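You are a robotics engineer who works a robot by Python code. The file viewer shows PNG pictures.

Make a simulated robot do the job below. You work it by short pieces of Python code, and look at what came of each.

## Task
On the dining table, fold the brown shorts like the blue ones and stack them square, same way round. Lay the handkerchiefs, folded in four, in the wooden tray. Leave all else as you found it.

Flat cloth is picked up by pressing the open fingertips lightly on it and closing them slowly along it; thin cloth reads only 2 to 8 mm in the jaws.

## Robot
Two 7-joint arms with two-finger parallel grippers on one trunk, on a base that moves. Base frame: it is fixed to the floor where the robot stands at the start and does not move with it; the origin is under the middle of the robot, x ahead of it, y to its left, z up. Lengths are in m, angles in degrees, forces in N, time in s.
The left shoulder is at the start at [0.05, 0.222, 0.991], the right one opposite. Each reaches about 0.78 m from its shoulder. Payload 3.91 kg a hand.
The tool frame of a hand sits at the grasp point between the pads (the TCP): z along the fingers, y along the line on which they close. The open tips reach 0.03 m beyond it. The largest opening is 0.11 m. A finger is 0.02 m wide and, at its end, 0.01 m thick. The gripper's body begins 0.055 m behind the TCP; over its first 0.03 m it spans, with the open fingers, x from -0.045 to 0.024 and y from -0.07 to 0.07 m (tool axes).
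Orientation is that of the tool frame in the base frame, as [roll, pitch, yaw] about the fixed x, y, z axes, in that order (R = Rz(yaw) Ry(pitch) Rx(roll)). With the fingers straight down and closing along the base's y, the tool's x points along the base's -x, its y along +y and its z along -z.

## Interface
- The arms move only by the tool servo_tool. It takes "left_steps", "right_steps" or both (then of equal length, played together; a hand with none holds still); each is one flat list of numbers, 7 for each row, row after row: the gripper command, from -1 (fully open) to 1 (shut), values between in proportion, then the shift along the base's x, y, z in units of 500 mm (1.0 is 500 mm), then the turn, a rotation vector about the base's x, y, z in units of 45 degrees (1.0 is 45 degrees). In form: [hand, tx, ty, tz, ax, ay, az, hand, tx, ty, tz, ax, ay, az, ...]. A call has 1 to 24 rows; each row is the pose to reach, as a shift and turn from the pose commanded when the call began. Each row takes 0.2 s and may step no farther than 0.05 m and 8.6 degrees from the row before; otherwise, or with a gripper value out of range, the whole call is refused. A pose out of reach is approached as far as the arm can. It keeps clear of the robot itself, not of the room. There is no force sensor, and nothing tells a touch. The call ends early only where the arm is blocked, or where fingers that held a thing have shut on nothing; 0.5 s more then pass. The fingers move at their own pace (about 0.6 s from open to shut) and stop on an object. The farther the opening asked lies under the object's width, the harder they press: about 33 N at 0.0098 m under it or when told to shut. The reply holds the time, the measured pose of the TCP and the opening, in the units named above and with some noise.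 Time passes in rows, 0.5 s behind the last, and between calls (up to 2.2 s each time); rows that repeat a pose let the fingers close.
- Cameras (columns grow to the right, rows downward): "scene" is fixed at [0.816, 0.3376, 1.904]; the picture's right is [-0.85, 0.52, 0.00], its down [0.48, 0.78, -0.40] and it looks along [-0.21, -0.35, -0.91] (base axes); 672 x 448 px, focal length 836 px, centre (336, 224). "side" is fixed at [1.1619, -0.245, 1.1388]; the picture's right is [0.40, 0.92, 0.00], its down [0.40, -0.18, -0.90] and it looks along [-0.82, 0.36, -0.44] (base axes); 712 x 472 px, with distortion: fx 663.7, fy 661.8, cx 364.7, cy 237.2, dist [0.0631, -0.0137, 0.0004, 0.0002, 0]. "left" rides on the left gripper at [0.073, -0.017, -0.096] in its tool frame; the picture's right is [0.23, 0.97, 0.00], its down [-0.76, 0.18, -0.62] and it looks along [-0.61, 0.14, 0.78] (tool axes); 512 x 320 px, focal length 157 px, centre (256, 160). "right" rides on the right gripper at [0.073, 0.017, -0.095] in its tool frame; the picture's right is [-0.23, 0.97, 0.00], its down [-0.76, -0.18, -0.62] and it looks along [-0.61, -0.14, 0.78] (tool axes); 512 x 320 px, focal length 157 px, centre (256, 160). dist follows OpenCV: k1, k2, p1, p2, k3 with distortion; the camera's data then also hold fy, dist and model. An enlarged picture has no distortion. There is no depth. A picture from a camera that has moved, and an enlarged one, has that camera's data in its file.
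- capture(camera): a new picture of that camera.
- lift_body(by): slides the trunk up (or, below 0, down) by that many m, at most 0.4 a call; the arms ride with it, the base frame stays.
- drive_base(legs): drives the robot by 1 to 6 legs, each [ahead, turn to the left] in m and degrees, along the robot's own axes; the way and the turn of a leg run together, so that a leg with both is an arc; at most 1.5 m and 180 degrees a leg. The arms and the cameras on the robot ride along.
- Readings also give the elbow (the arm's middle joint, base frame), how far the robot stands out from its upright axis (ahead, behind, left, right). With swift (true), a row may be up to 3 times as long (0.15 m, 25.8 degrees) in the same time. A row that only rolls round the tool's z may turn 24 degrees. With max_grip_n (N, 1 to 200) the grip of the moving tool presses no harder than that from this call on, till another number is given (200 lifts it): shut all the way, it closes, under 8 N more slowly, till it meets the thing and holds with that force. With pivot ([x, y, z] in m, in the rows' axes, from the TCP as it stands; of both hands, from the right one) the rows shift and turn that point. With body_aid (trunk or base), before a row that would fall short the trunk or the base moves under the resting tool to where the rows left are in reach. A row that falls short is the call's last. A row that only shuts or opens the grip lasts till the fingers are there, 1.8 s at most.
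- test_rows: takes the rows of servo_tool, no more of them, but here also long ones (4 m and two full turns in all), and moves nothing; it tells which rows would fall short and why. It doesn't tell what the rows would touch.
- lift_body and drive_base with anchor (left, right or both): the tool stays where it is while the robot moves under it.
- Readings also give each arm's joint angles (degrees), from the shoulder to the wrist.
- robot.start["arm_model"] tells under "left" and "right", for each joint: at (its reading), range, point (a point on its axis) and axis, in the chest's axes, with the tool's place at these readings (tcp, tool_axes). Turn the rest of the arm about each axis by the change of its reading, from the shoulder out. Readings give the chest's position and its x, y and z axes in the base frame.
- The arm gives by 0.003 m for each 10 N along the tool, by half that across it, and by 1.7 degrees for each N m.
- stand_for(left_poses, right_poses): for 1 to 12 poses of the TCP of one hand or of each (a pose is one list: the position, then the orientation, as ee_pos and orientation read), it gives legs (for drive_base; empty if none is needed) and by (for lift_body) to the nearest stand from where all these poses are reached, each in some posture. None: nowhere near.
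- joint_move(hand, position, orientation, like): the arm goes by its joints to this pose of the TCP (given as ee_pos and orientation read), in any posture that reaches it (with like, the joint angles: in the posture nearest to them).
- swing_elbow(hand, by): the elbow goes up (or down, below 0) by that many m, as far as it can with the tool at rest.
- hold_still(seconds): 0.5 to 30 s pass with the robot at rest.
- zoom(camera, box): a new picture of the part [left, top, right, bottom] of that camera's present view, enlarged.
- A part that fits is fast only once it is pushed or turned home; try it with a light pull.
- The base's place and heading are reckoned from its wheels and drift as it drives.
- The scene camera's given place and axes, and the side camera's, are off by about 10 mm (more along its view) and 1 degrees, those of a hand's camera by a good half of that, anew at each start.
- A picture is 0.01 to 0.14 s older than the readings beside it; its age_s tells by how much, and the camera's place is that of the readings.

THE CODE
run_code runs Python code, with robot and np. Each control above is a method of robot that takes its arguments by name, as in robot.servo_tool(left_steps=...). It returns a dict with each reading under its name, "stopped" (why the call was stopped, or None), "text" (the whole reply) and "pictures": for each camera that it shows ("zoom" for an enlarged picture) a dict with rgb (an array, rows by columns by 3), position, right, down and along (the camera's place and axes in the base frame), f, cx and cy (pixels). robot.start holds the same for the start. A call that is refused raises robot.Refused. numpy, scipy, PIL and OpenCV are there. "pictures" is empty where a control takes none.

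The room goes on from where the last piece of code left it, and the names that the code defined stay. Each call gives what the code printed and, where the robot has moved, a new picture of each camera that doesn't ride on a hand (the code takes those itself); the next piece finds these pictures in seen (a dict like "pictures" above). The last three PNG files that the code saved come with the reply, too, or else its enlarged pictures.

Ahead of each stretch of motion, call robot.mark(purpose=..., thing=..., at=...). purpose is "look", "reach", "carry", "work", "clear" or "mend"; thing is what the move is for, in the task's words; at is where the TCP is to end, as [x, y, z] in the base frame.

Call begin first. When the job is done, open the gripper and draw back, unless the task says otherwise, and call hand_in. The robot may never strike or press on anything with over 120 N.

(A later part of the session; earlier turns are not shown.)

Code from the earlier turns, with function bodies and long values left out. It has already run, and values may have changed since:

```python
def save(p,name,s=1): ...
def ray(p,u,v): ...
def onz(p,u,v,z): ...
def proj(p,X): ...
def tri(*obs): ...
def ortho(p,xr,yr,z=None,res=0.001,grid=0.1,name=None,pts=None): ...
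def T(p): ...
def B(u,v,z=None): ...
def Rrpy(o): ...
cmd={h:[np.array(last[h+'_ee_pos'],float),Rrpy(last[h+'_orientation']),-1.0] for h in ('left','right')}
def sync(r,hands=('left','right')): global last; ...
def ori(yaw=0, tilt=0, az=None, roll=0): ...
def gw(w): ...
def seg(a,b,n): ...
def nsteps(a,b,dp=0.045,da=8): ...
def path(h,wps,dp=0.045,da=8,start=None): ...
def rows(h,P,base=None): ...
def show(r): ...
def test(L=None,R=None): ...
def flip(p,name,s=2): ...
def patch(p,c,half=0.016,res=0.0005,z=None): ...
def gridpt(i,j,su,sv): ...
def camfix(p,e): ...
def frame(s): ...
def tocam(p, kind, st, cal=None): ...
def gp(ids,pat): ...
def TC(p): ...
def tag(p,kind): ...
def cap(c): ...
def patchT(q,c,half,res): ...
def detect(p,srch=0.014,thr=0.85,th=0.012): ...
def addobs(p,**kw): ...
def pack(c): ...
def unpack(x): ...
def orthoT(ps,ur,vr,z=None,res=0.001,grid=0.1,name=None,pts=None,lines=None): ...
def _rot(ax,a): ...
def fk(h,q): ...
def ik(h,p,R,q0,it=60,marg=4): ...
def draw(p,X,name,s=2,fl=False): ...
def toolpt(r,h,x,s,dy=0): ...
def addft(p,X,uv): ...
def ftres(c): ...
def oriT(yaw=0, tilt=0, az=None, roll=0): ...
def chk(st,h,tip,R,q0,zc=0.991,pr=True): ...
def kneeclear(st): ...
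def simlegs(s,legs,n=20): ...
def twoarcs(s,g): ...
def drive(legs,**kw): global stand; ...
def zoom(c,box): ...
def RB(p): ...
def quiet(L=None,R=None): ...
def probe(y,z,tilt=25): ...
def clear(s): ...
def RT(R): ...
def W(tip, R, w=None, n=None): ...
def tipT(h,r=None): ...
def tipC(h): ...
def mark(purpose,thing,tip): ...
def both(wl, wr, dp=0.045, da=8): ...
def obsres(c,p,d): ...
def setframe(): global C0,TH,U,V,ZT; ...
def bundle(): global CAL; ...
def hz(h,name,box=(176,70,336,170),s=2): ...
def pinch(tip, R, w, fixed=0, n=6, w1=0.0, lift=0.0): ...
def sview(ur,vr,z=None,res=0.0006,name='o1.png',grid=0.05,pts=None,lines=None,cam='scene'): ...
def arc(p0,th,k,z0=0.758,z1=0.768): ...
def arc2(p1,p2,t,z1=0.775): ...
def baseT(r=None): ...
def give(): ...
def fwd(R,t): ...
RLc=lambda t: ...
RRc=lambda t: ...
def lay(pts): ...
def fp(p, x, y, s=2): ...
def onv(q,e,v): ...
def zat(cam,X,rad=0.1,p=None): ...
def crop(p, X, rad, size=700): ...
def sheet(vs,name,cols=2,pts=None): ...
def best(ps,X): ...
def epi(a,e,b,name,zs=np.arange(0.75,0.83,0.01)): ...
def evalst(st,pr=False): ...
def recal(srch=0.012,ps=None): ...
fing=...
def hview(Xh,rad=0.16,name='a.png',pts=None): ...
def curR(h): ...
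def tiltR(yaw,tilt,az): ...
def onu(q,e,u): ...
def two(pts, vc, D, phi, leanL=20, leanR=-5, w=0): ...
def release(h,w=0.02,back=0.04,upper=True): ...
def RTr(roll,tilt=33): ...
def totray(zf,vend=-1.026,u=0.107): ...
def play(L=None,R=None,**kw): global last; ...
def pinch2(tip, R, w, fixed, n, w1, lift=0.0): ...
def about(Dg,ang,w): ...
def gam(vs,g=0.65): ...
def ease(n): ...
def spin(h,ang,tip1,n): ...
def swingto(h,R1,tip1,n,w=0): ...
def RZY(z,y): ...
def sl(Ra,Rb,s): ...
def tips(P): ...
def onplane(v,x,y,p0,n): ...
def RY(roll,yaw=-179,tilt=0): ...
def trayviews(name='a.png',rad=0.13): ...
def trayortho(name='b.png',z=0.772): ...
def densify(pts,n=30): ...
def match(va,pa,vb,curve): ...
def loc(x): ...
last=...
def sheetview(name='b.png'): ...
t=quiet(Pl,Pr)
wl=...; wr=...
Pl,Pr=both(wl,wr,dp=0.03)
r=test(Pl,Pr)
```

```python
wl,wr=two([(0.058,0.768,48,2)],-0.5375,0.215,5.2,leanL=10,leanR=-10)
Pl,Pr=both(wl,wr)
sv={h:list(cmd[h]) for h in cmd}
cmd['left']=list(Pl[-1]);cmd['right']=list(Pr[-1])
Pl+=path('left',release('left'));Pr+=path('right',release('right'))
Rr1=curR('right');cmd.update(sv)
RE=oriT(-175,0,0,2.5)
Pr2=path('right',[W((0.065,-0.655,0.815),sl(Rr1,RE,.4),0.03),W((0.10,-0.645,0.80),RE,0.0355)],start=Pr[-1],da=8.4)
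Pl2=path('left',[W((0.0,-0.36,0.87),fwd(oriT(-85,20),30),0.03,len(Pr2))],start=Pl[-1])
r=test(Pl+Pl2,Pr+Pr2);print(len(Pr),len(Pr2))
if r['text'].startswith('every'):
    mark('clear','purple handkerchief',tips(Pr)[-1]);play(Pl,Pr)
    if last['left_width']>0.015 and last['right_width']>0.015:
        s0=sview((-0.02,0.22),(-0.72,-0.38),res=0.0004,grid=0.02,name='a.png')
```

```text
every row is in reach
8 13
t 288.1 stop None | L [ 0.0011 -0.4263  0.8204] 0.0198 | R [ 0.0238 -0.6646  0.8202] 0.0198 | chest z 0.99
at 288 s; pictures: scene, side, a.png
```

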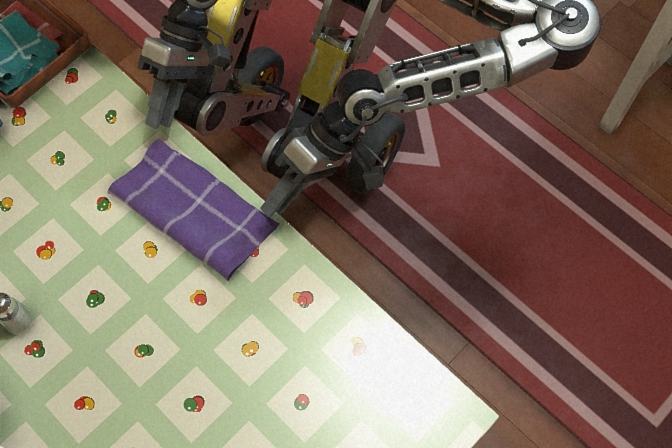

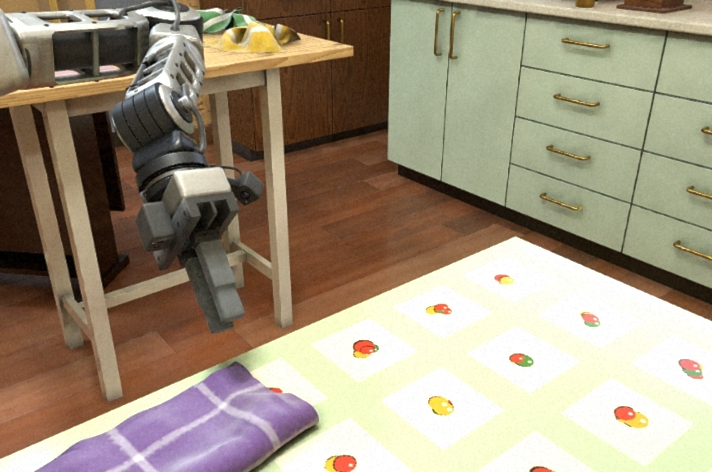

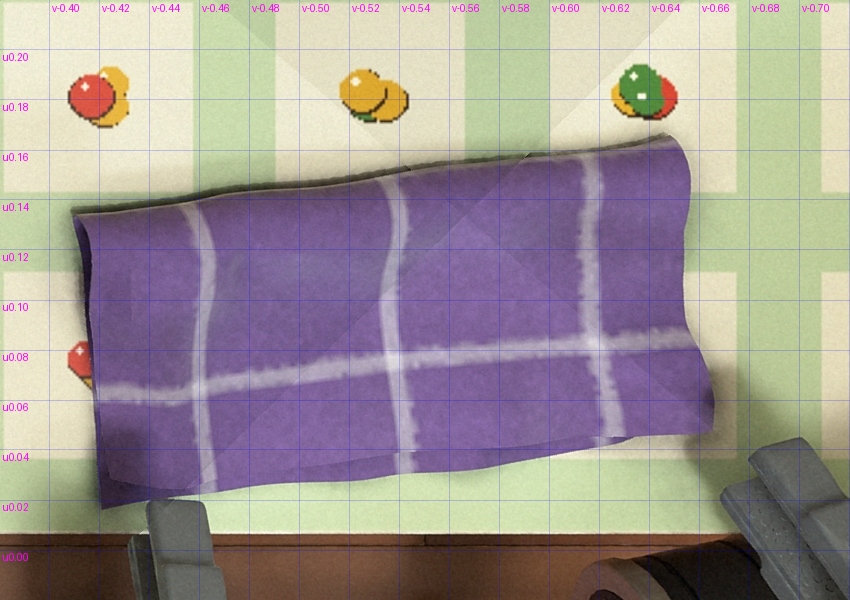

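```python
RE=oriT(-176,0,0,2.5);wE=0.0355
tE=np.array([0.106,-0.6445,0.7492])
Pr=path('right',[W((0.068,-0.655,0.815),sl(curR('right'),RE,.4),0.03),W(tE+[-0.002,0,0.04],RE,wE),W(tE+[0,0,0.01],RE,wE,2),W(tE,RE,wE,2)],da=8.4)
Pl=path('left',[W((0.0,-0.36,0.87),fwd(oriT(-85,20),30),0.03,8)])
r=test(Pl,Pr);print(len(Pr))
if r['text'].startswith('every'):
    mark('reach','purple handkerchief',tE)
    play(Pl,Pr);give();print(fing('right'))
    Xg=np.array([0.1,-0.645,0.755]);Vh=gam([crop(zat('right',Xg,0.06),Xg,0.06),crop(zat('scene',Xg,0.06),Xg,0.06)],0.7);sheet(Vh,'b.png')
    X=np.array([0.1,-0.95,0.78]);sheet(gam([crop(zat('scene',X,0.09),X,0.09)],0.7),'a.png',cols=1)
```

```text
every row is in reach
18
t 291.9 stop None | L [-0.0156 -0.3497  0.8949] 0.0288 | R [ 0.1064 -0.6456  0.7815] 0.0339 | chest z 0.9909
left [-0.0006 -0.3599  0.871 ] [-0.611  0.108  1.015] [-0.06 -0.25  0.19]
right [ 0.1064 -0.6443  0.7515] [0.3851 0.1589 2.3265] [-0.08 -0.06  0.  ]
[[ 0.0952 -0.6281  0.7522]
 [ 0.1152 -0.6267  0.7523]
 [ 0.0976 -0.6619  0.7508]
 [ 0.1175 -0.6605  0.7509]]
at 292 s; pictures: scene, side, b.png, a.png
```

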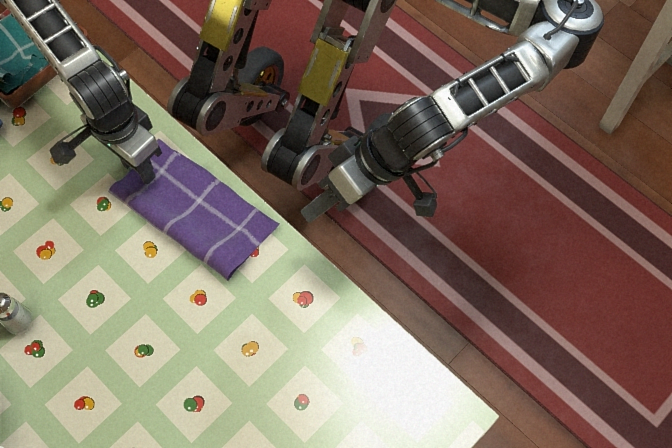

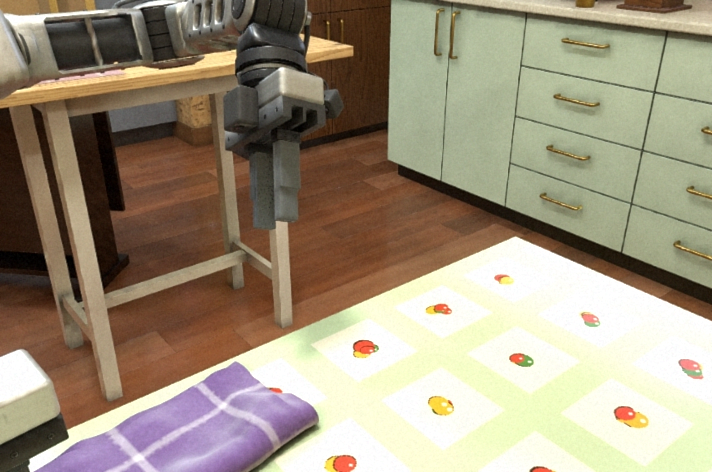

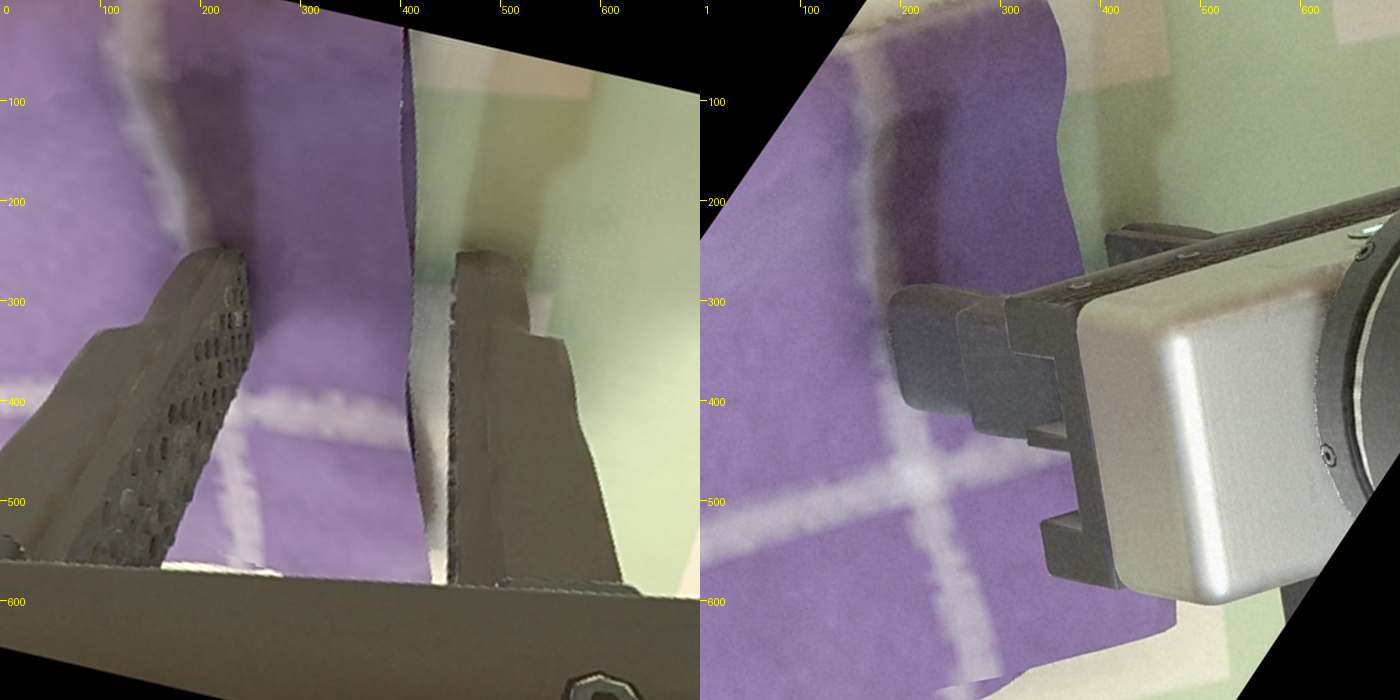

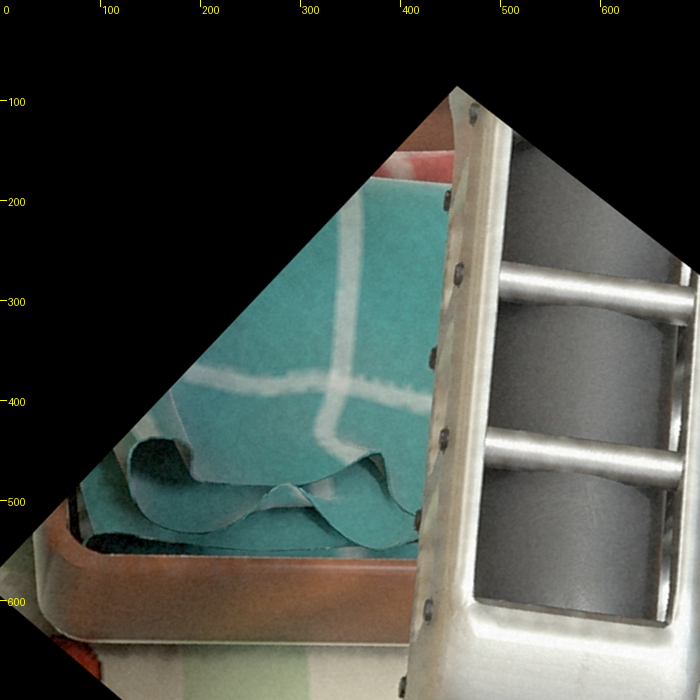

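```python
wE=0.034;tE2=tE+[0,0,0.0]
wp=pinch2(tE2,RE,wE,-1,6,0.005,lift=0.0003)
tEnd=tE2-RE.apply([0,1,0])*(wE-0.004)/2+[0,0,0.0005]
wp+=[W(tEnd,RE,0,1)]
mark('work','purple handkerchief',tEnd)
play(R=path('right',wp));give()
Vh=gam([crop(zat('right',Xg,0.06),Xg,0.06),crop(zat('scene',Xg,0.06),Xg,0.06)],0.7);sheet(Vh,'b.png')
```

```text
t 294.4 stop None | L [-0.0156 -0.3496  0.8948] 0.0288 | R [ 0.1054 -0.6306  0.7819] 0.0024 | chest z 0.9907
left [-0.0006 -0.3598  0.8709] [-0.5848  0.2045  0.915 ] [-0.06 -0.25  0.19]
right [ 0.1054 -0.6292  0.7519] [0.4731 0.3055 1.5786] [ 0.14 -0.08 -0.1 ]
at 294 s; pictures: scene, side, b.png
```

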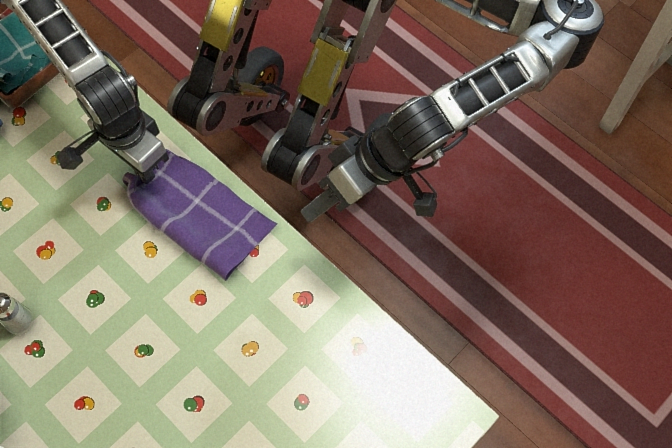

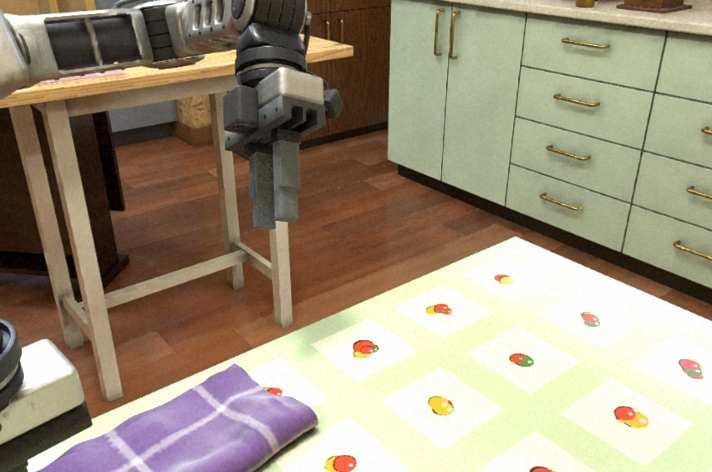

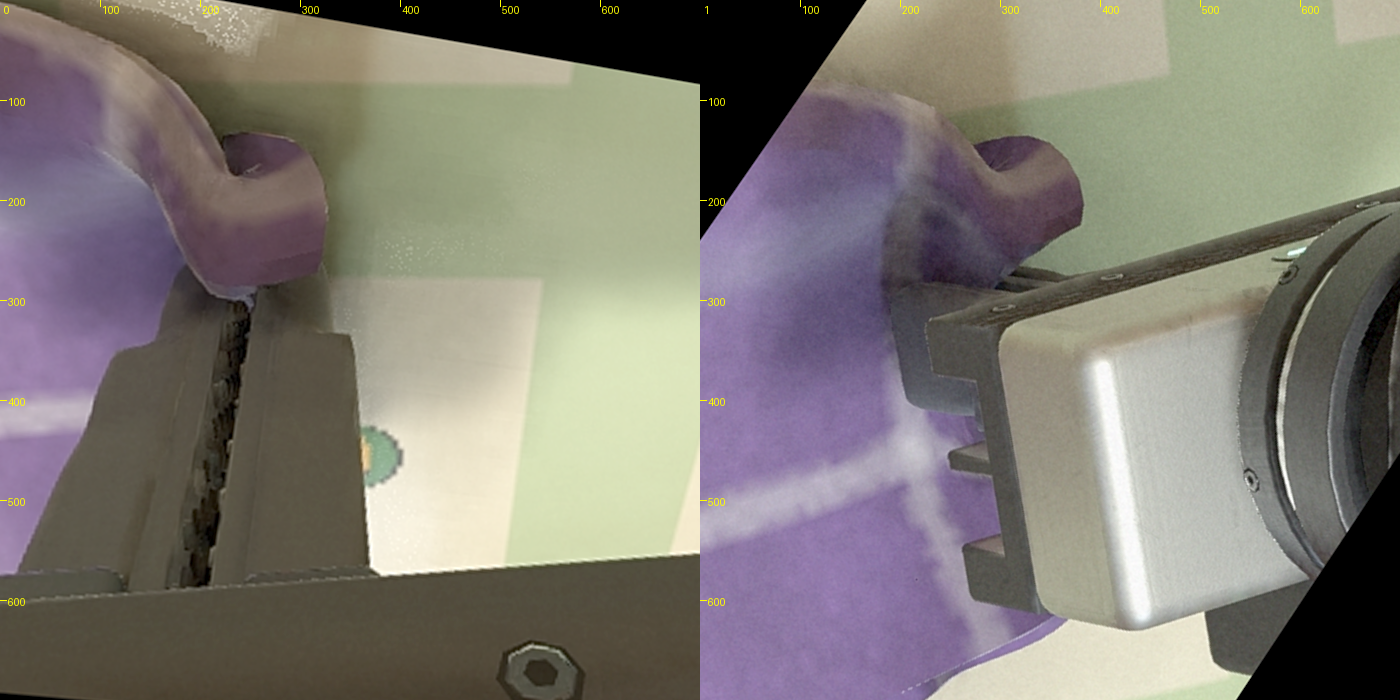

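```python
print(tipT('right'), tipC('right'))
vs=trayviews('a.png')
```

```text
[ 0.1054 -0.6292  0.7519] [ 0.105  -0.6296  0.7504]
at 294 s; pictures: a.png
```

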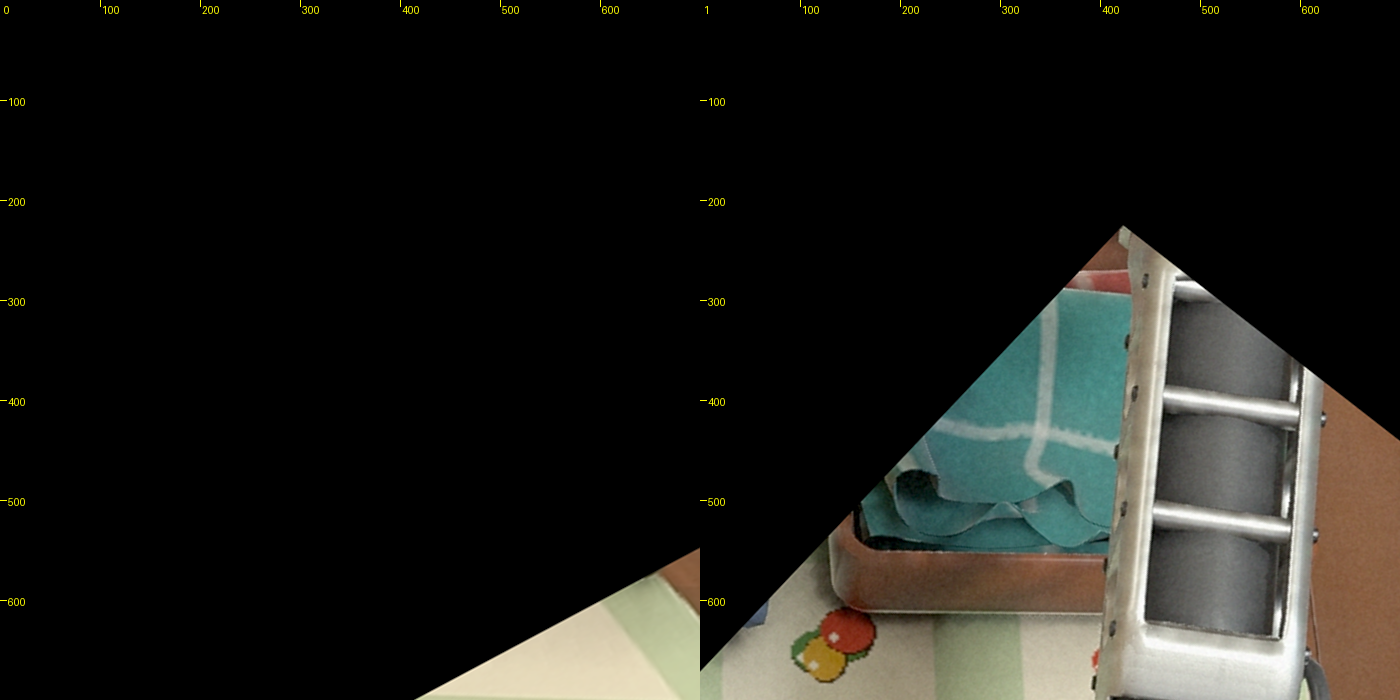

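```python
X=np.array([0.1,-0.56,0.77])
Vs=gam([crop(zat(c,X,0.17),X,0.17) for c in('right','scene','side','left')],0.8);sheet(Vs,'a.png',2)
save(cap('right'),'b.png',2)
```

```text
at 294 s; pictures: a.png, b.png
```

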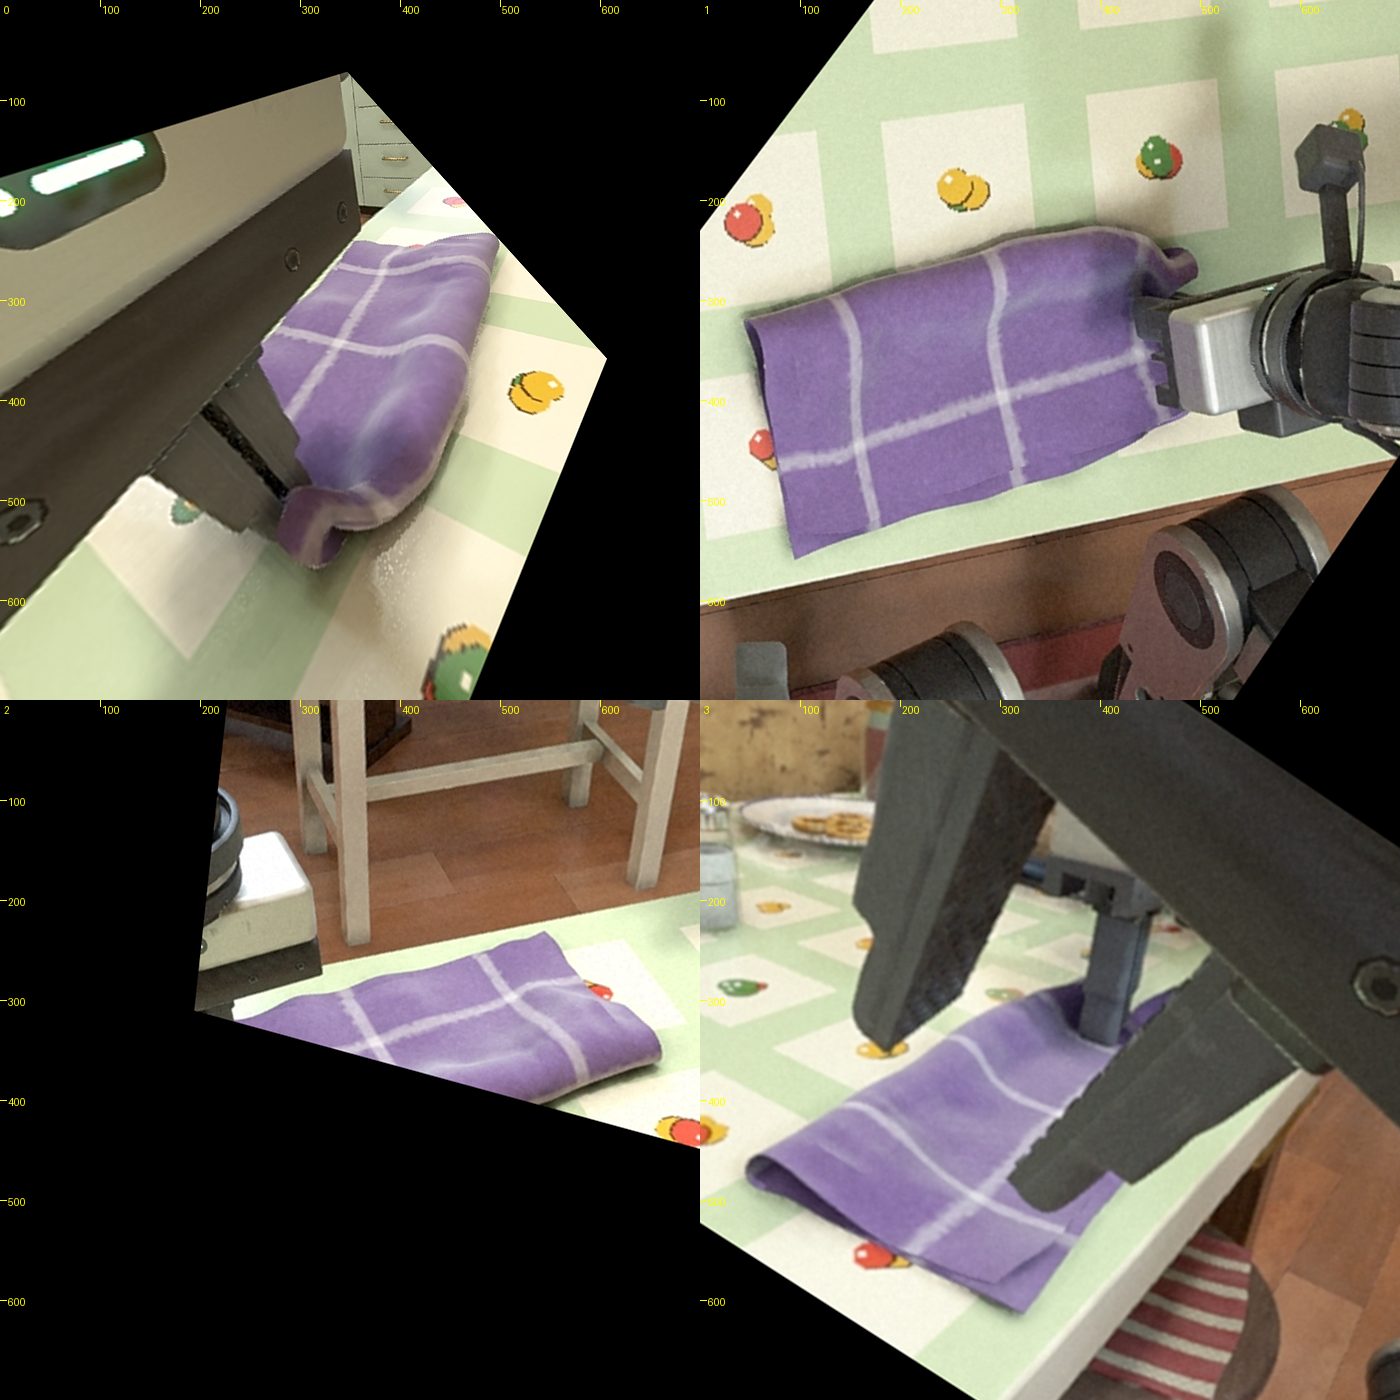

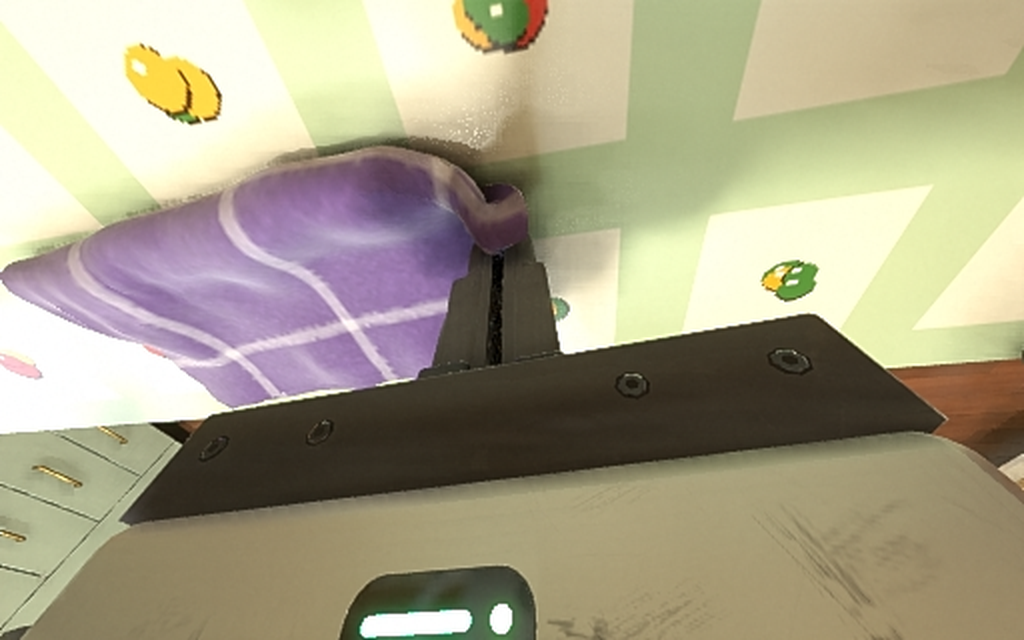

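```python
wps=[W((0.103,-0.635,0.785),RY(7,-176.5)),W((0.09,-0.70,0.86),RY(17,-178))]
P=path('right',wps,dp=0.035)
Pall=path('right',wps+[W((0.08,-0.85,0.955),RY(27)),W((0.08,-0.96,0.965),RY(27)),W((0.08,-1.02,0.95),RY(25)),W((0.08,-1.055,0.925),RY(22)),W((0.08,-1.075,0.90),RY(20))],dp=0.035)
print(len(Pall),quiet(R=Pall[:24]))
mark('carry','purple handkerchief',(0.08,-1.075,0.90))
play(R=P)
X=np.array([0.09,-0.62,0.80])
Vs=gam([crop(zat(c,X,0.17),X,0.17) for c in('right','scene','side','left')],0.8);sheet(Vs,'a.png',2)
save(cap('right'),'b.png',2)
```

```text
20 every row is in reach
t 295.9 stop None | L [-0.0154 -0.3492  0.8945] 0.0288 | R [ 0.0904 -0.7087  0.8891] 0.0022 | chest z 0.9904
at 296 s; pictures: scene, side, a.png, b.png
```

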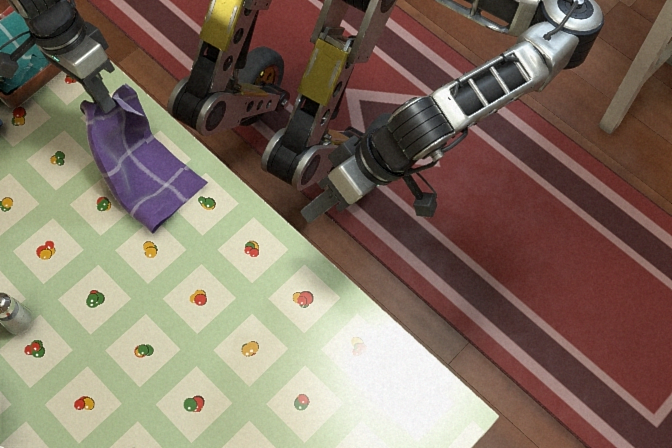

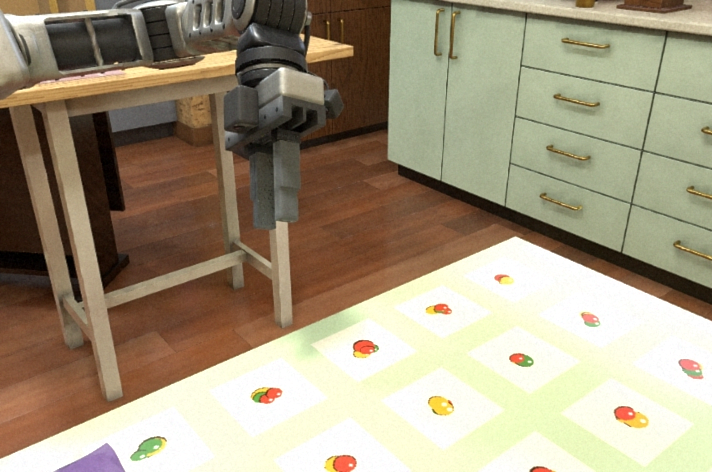

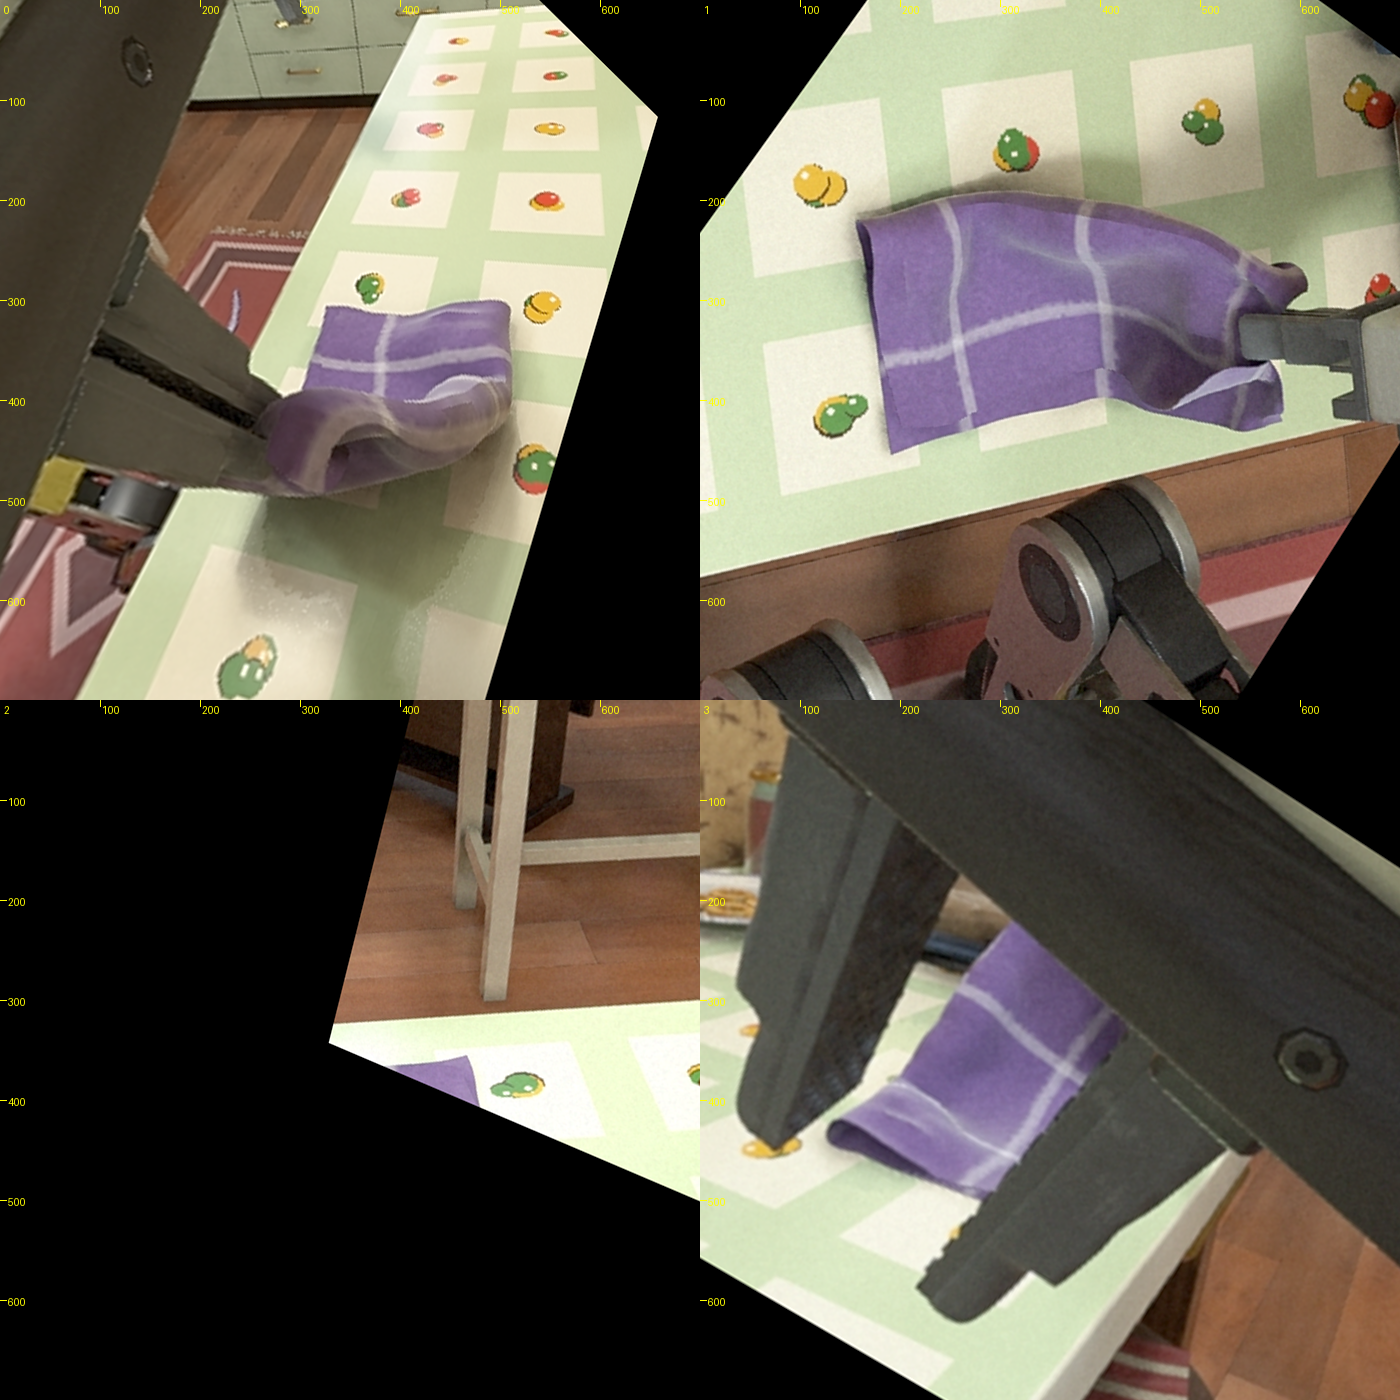

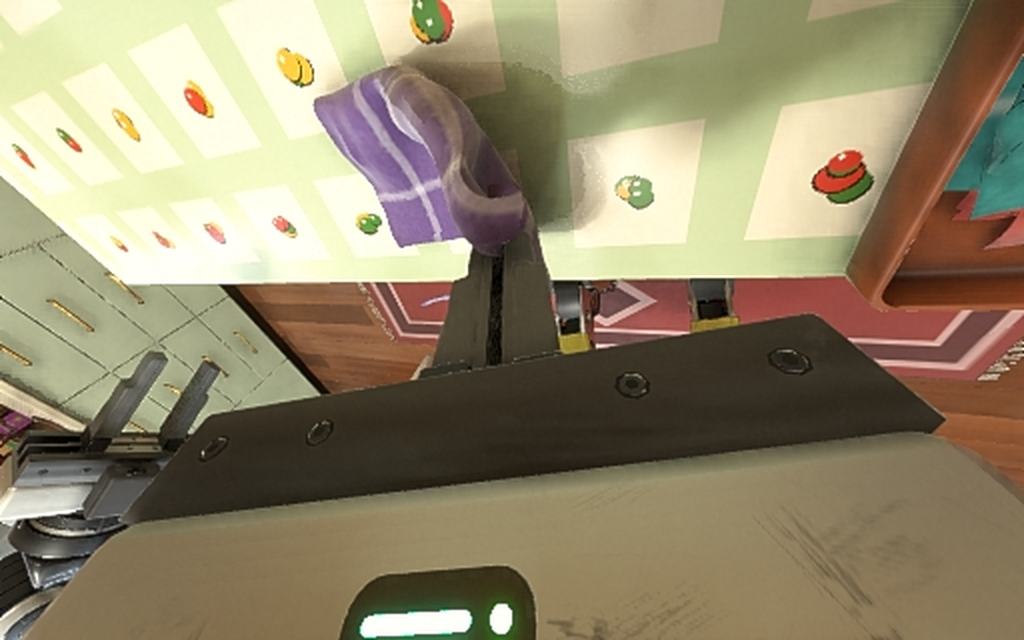

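```python
q=zoom('right',[190,125,250,175]);save(q,'a.png',1)
X=np.array([0.05,-0.68,0.84])
Vs=gam([crop(zat(c,X,0.08),X,0.08) for c in('scene','left')],0.8);sheet(Vs,'b.png',2)
```

```text
at 296 s; pictures: a.png, b.png
```

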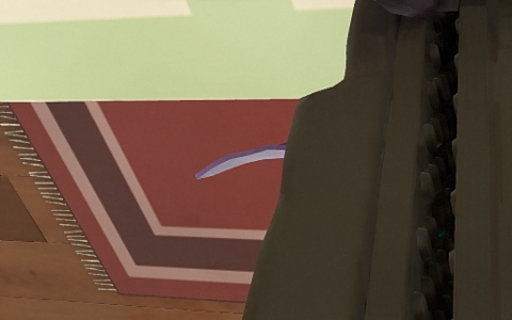

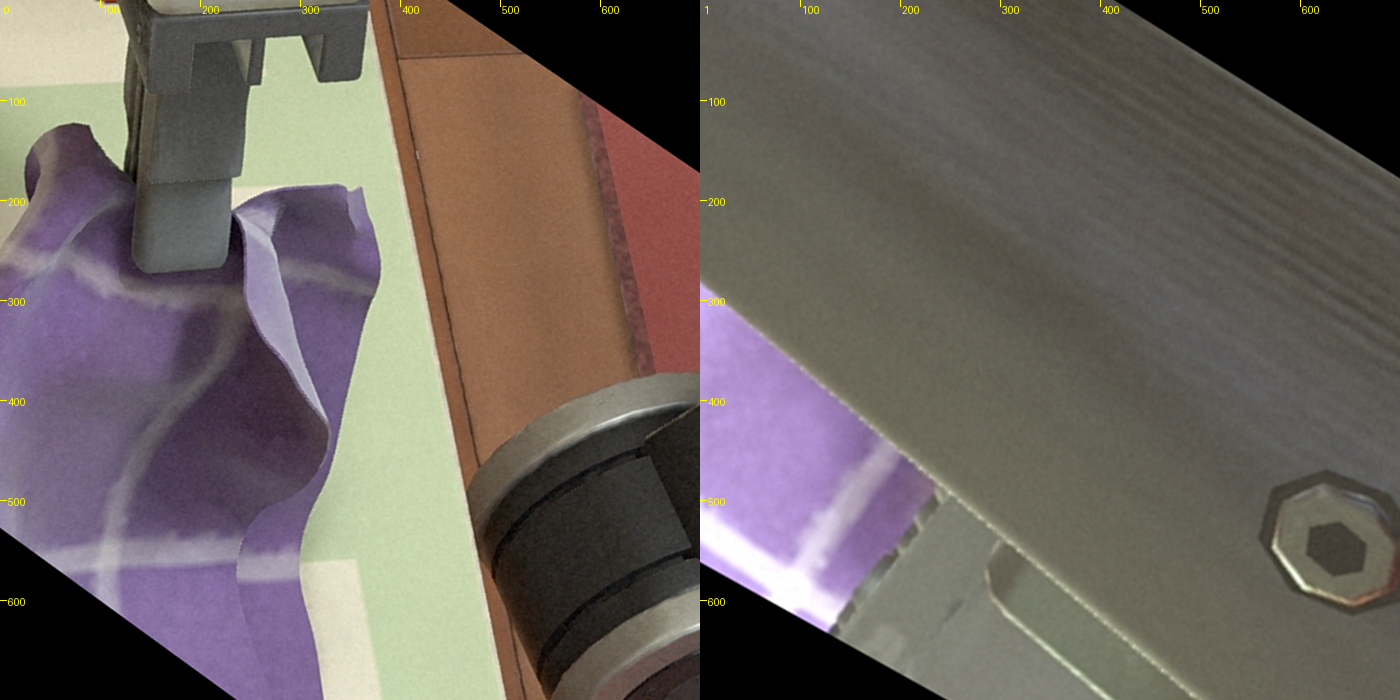

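```python
wps=[W((0.08,-0.85,0.955),RY(27)),W((0.08,-0.96,0.965),RY(27)),W((0.08,-1.02,0.95),RY(25)),W((0.08,-1.045,0.935),RY(23))]
P=path('right',wps,dp=0.035)
print(len(P),quiet(R=P))
play(R=P)
vs=trayviews('a.png');trayortho('b.png',0.785)
```

```text
13 every row is in reach
t 299.4 stop None | L [-0.0154 -0.3494  0.8945] 0.0288 | R [ 0.0803 -1.0566  0.9626] 0.0022 | chest z 0.9901
at 299 s; pictures: scene, side, a.png, b.png
```

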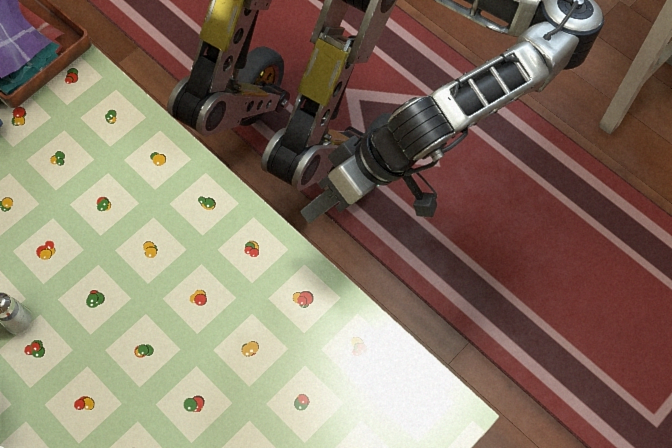

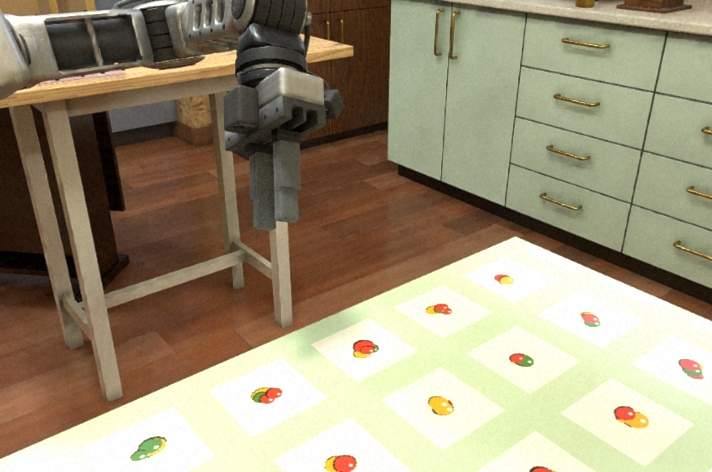

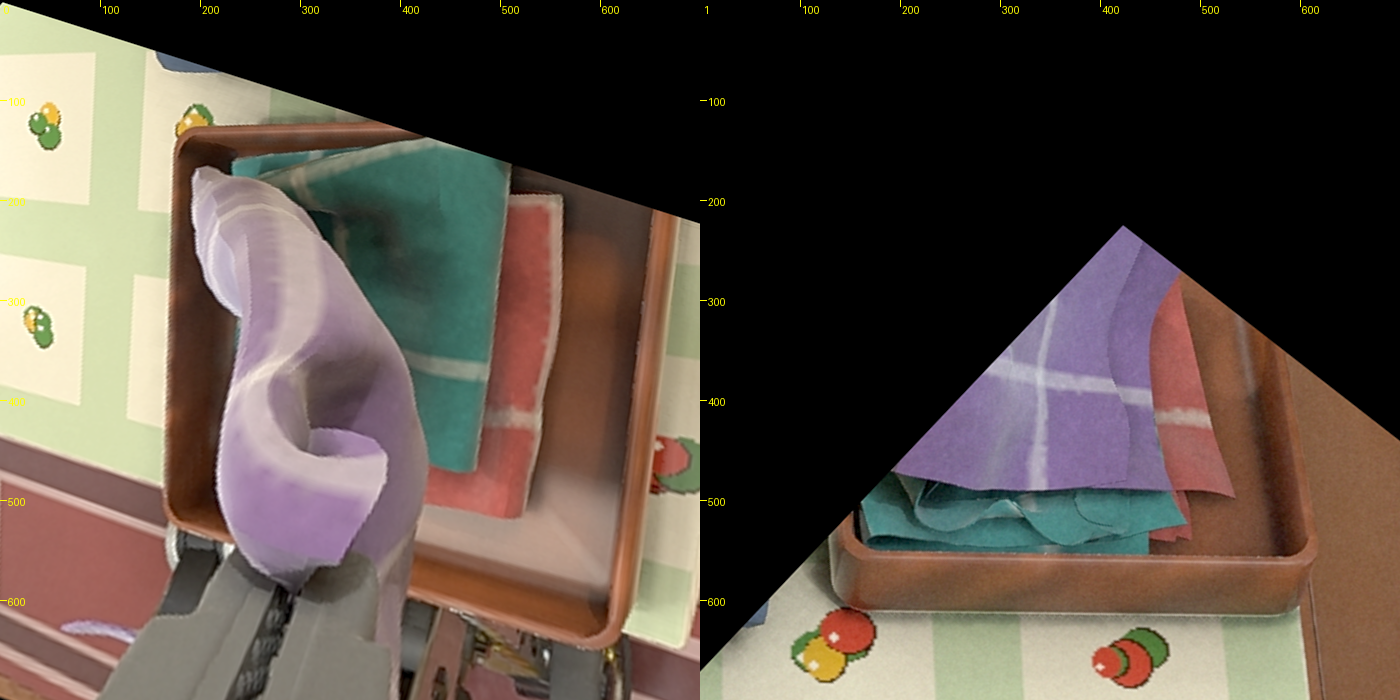

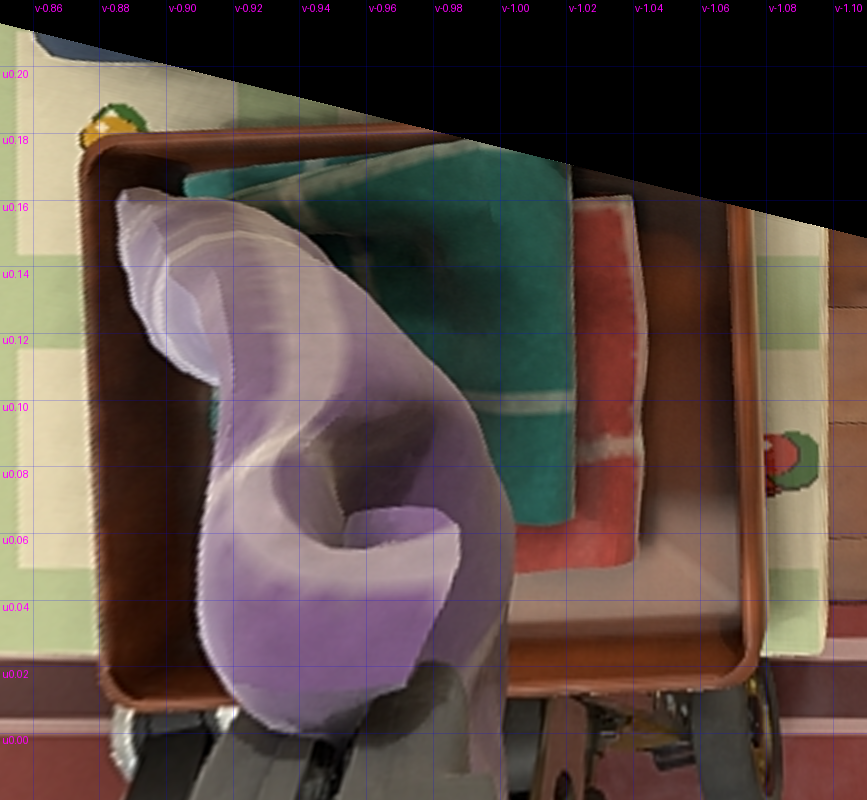

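```python
print(tri((vs[0],203,168),(vs[1],192,470)))
for z in (0.775,0.785,0.795,0.805):
    print(z,[np.round(onz(vs[1],x,y,z),3) for x,y in ((192,470),(340,490),(468,490),(428,482))])
X=np.array([0.11,-0.92,0.79])
V2=gam([crop(zat(c,X,0.08),X,0.08) for c in('right','scene','left')],0.75);sheet(V2,'a.png',2)
```

```text
(array([ 0.1622, -0.9017,  0.7989]), [5.593684150480636e-05, 5.593684150473499e-05])
0.775 [array([ 0.159, -0.921,  0.775]), array([ 0.104, -0.915,  0.775]), array([ 0.057, -0.918,  0.775]), array([ 0.071, -0.921,  0.775])]
0.785 [array([ 0.16 , -0.913,  0.785]), array([ 0.106, -0.907,  0.785]), array([ 0.059, -0.91 ,  0.785]), array([ 0.074, -0.913,  0.785])]
0.795 [array([ 0.162, -0.905,  0.795]), array([ 0.108, -0.899,  0.795]), array([ 0.061, -0.902,  0.795]), array([ 0.076, -0.905,  0.795])]
0.805 [array([ 0.163, -0.897,  0.805]), array([ 0.11 , -0.891,  0.805]), array([ 0.064, -0.894,  0.805]), array([ 0.078, -0.897,  0.805])]
at 299 s; pictures: a.png
```

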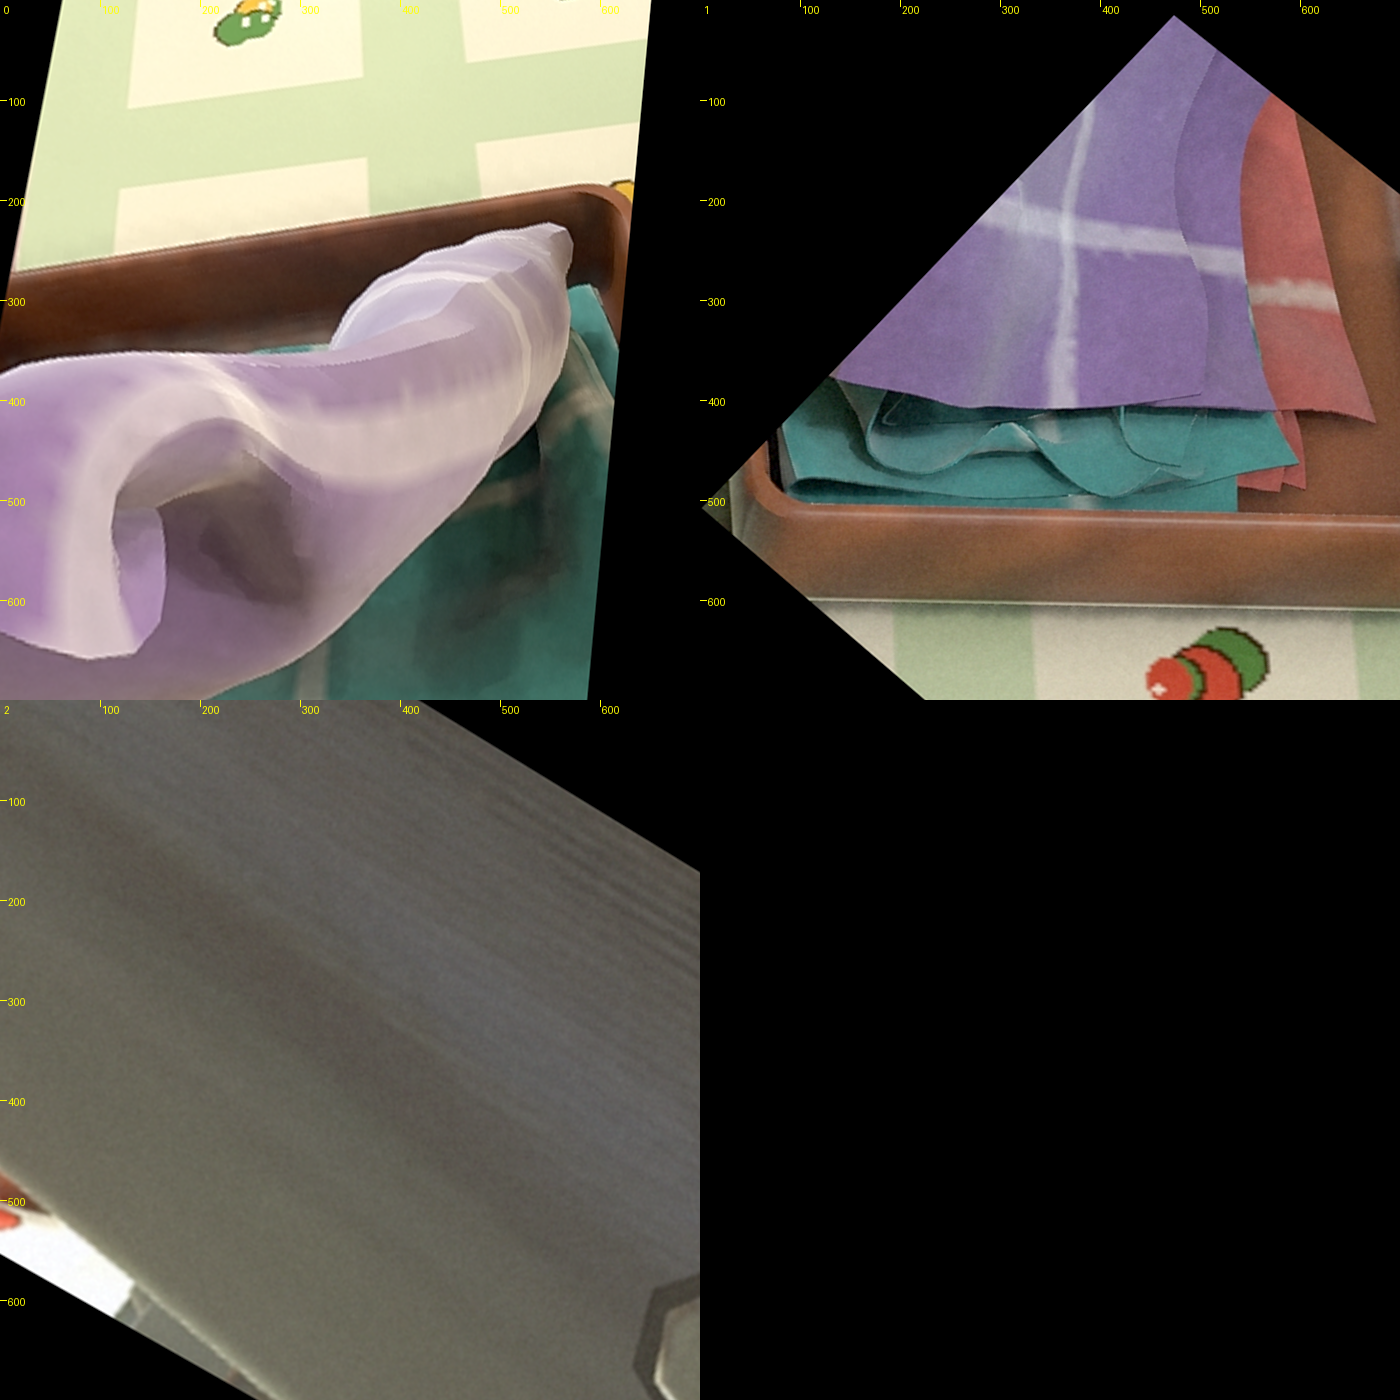

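```python
mark('work','purple handkerchief',(0.105,-1.06,0.885))
wps=[W((0.088,-1.072,0.915),RY(21)),W((0.098,-1.078,0.895),RY(16)),W((0.104,-1.062,0.884),RY(8))]
P=path('right',wps,dp=0.02,da=5)
print(len(P),quiet(R=P))
play(R=P)
vs=trayviews('a.png');trayortho('b.png',0.79)
```

```text
6 every row is in reach
t 301.1 stop None | L [-0.0155 -0.3495  0.8947] 0.0288 | R [ 0.105  -1.0657  0.9137] 0.0022 | chest z 0.9904
at 301 s; pictures: scene, side, a.png, b.png
```

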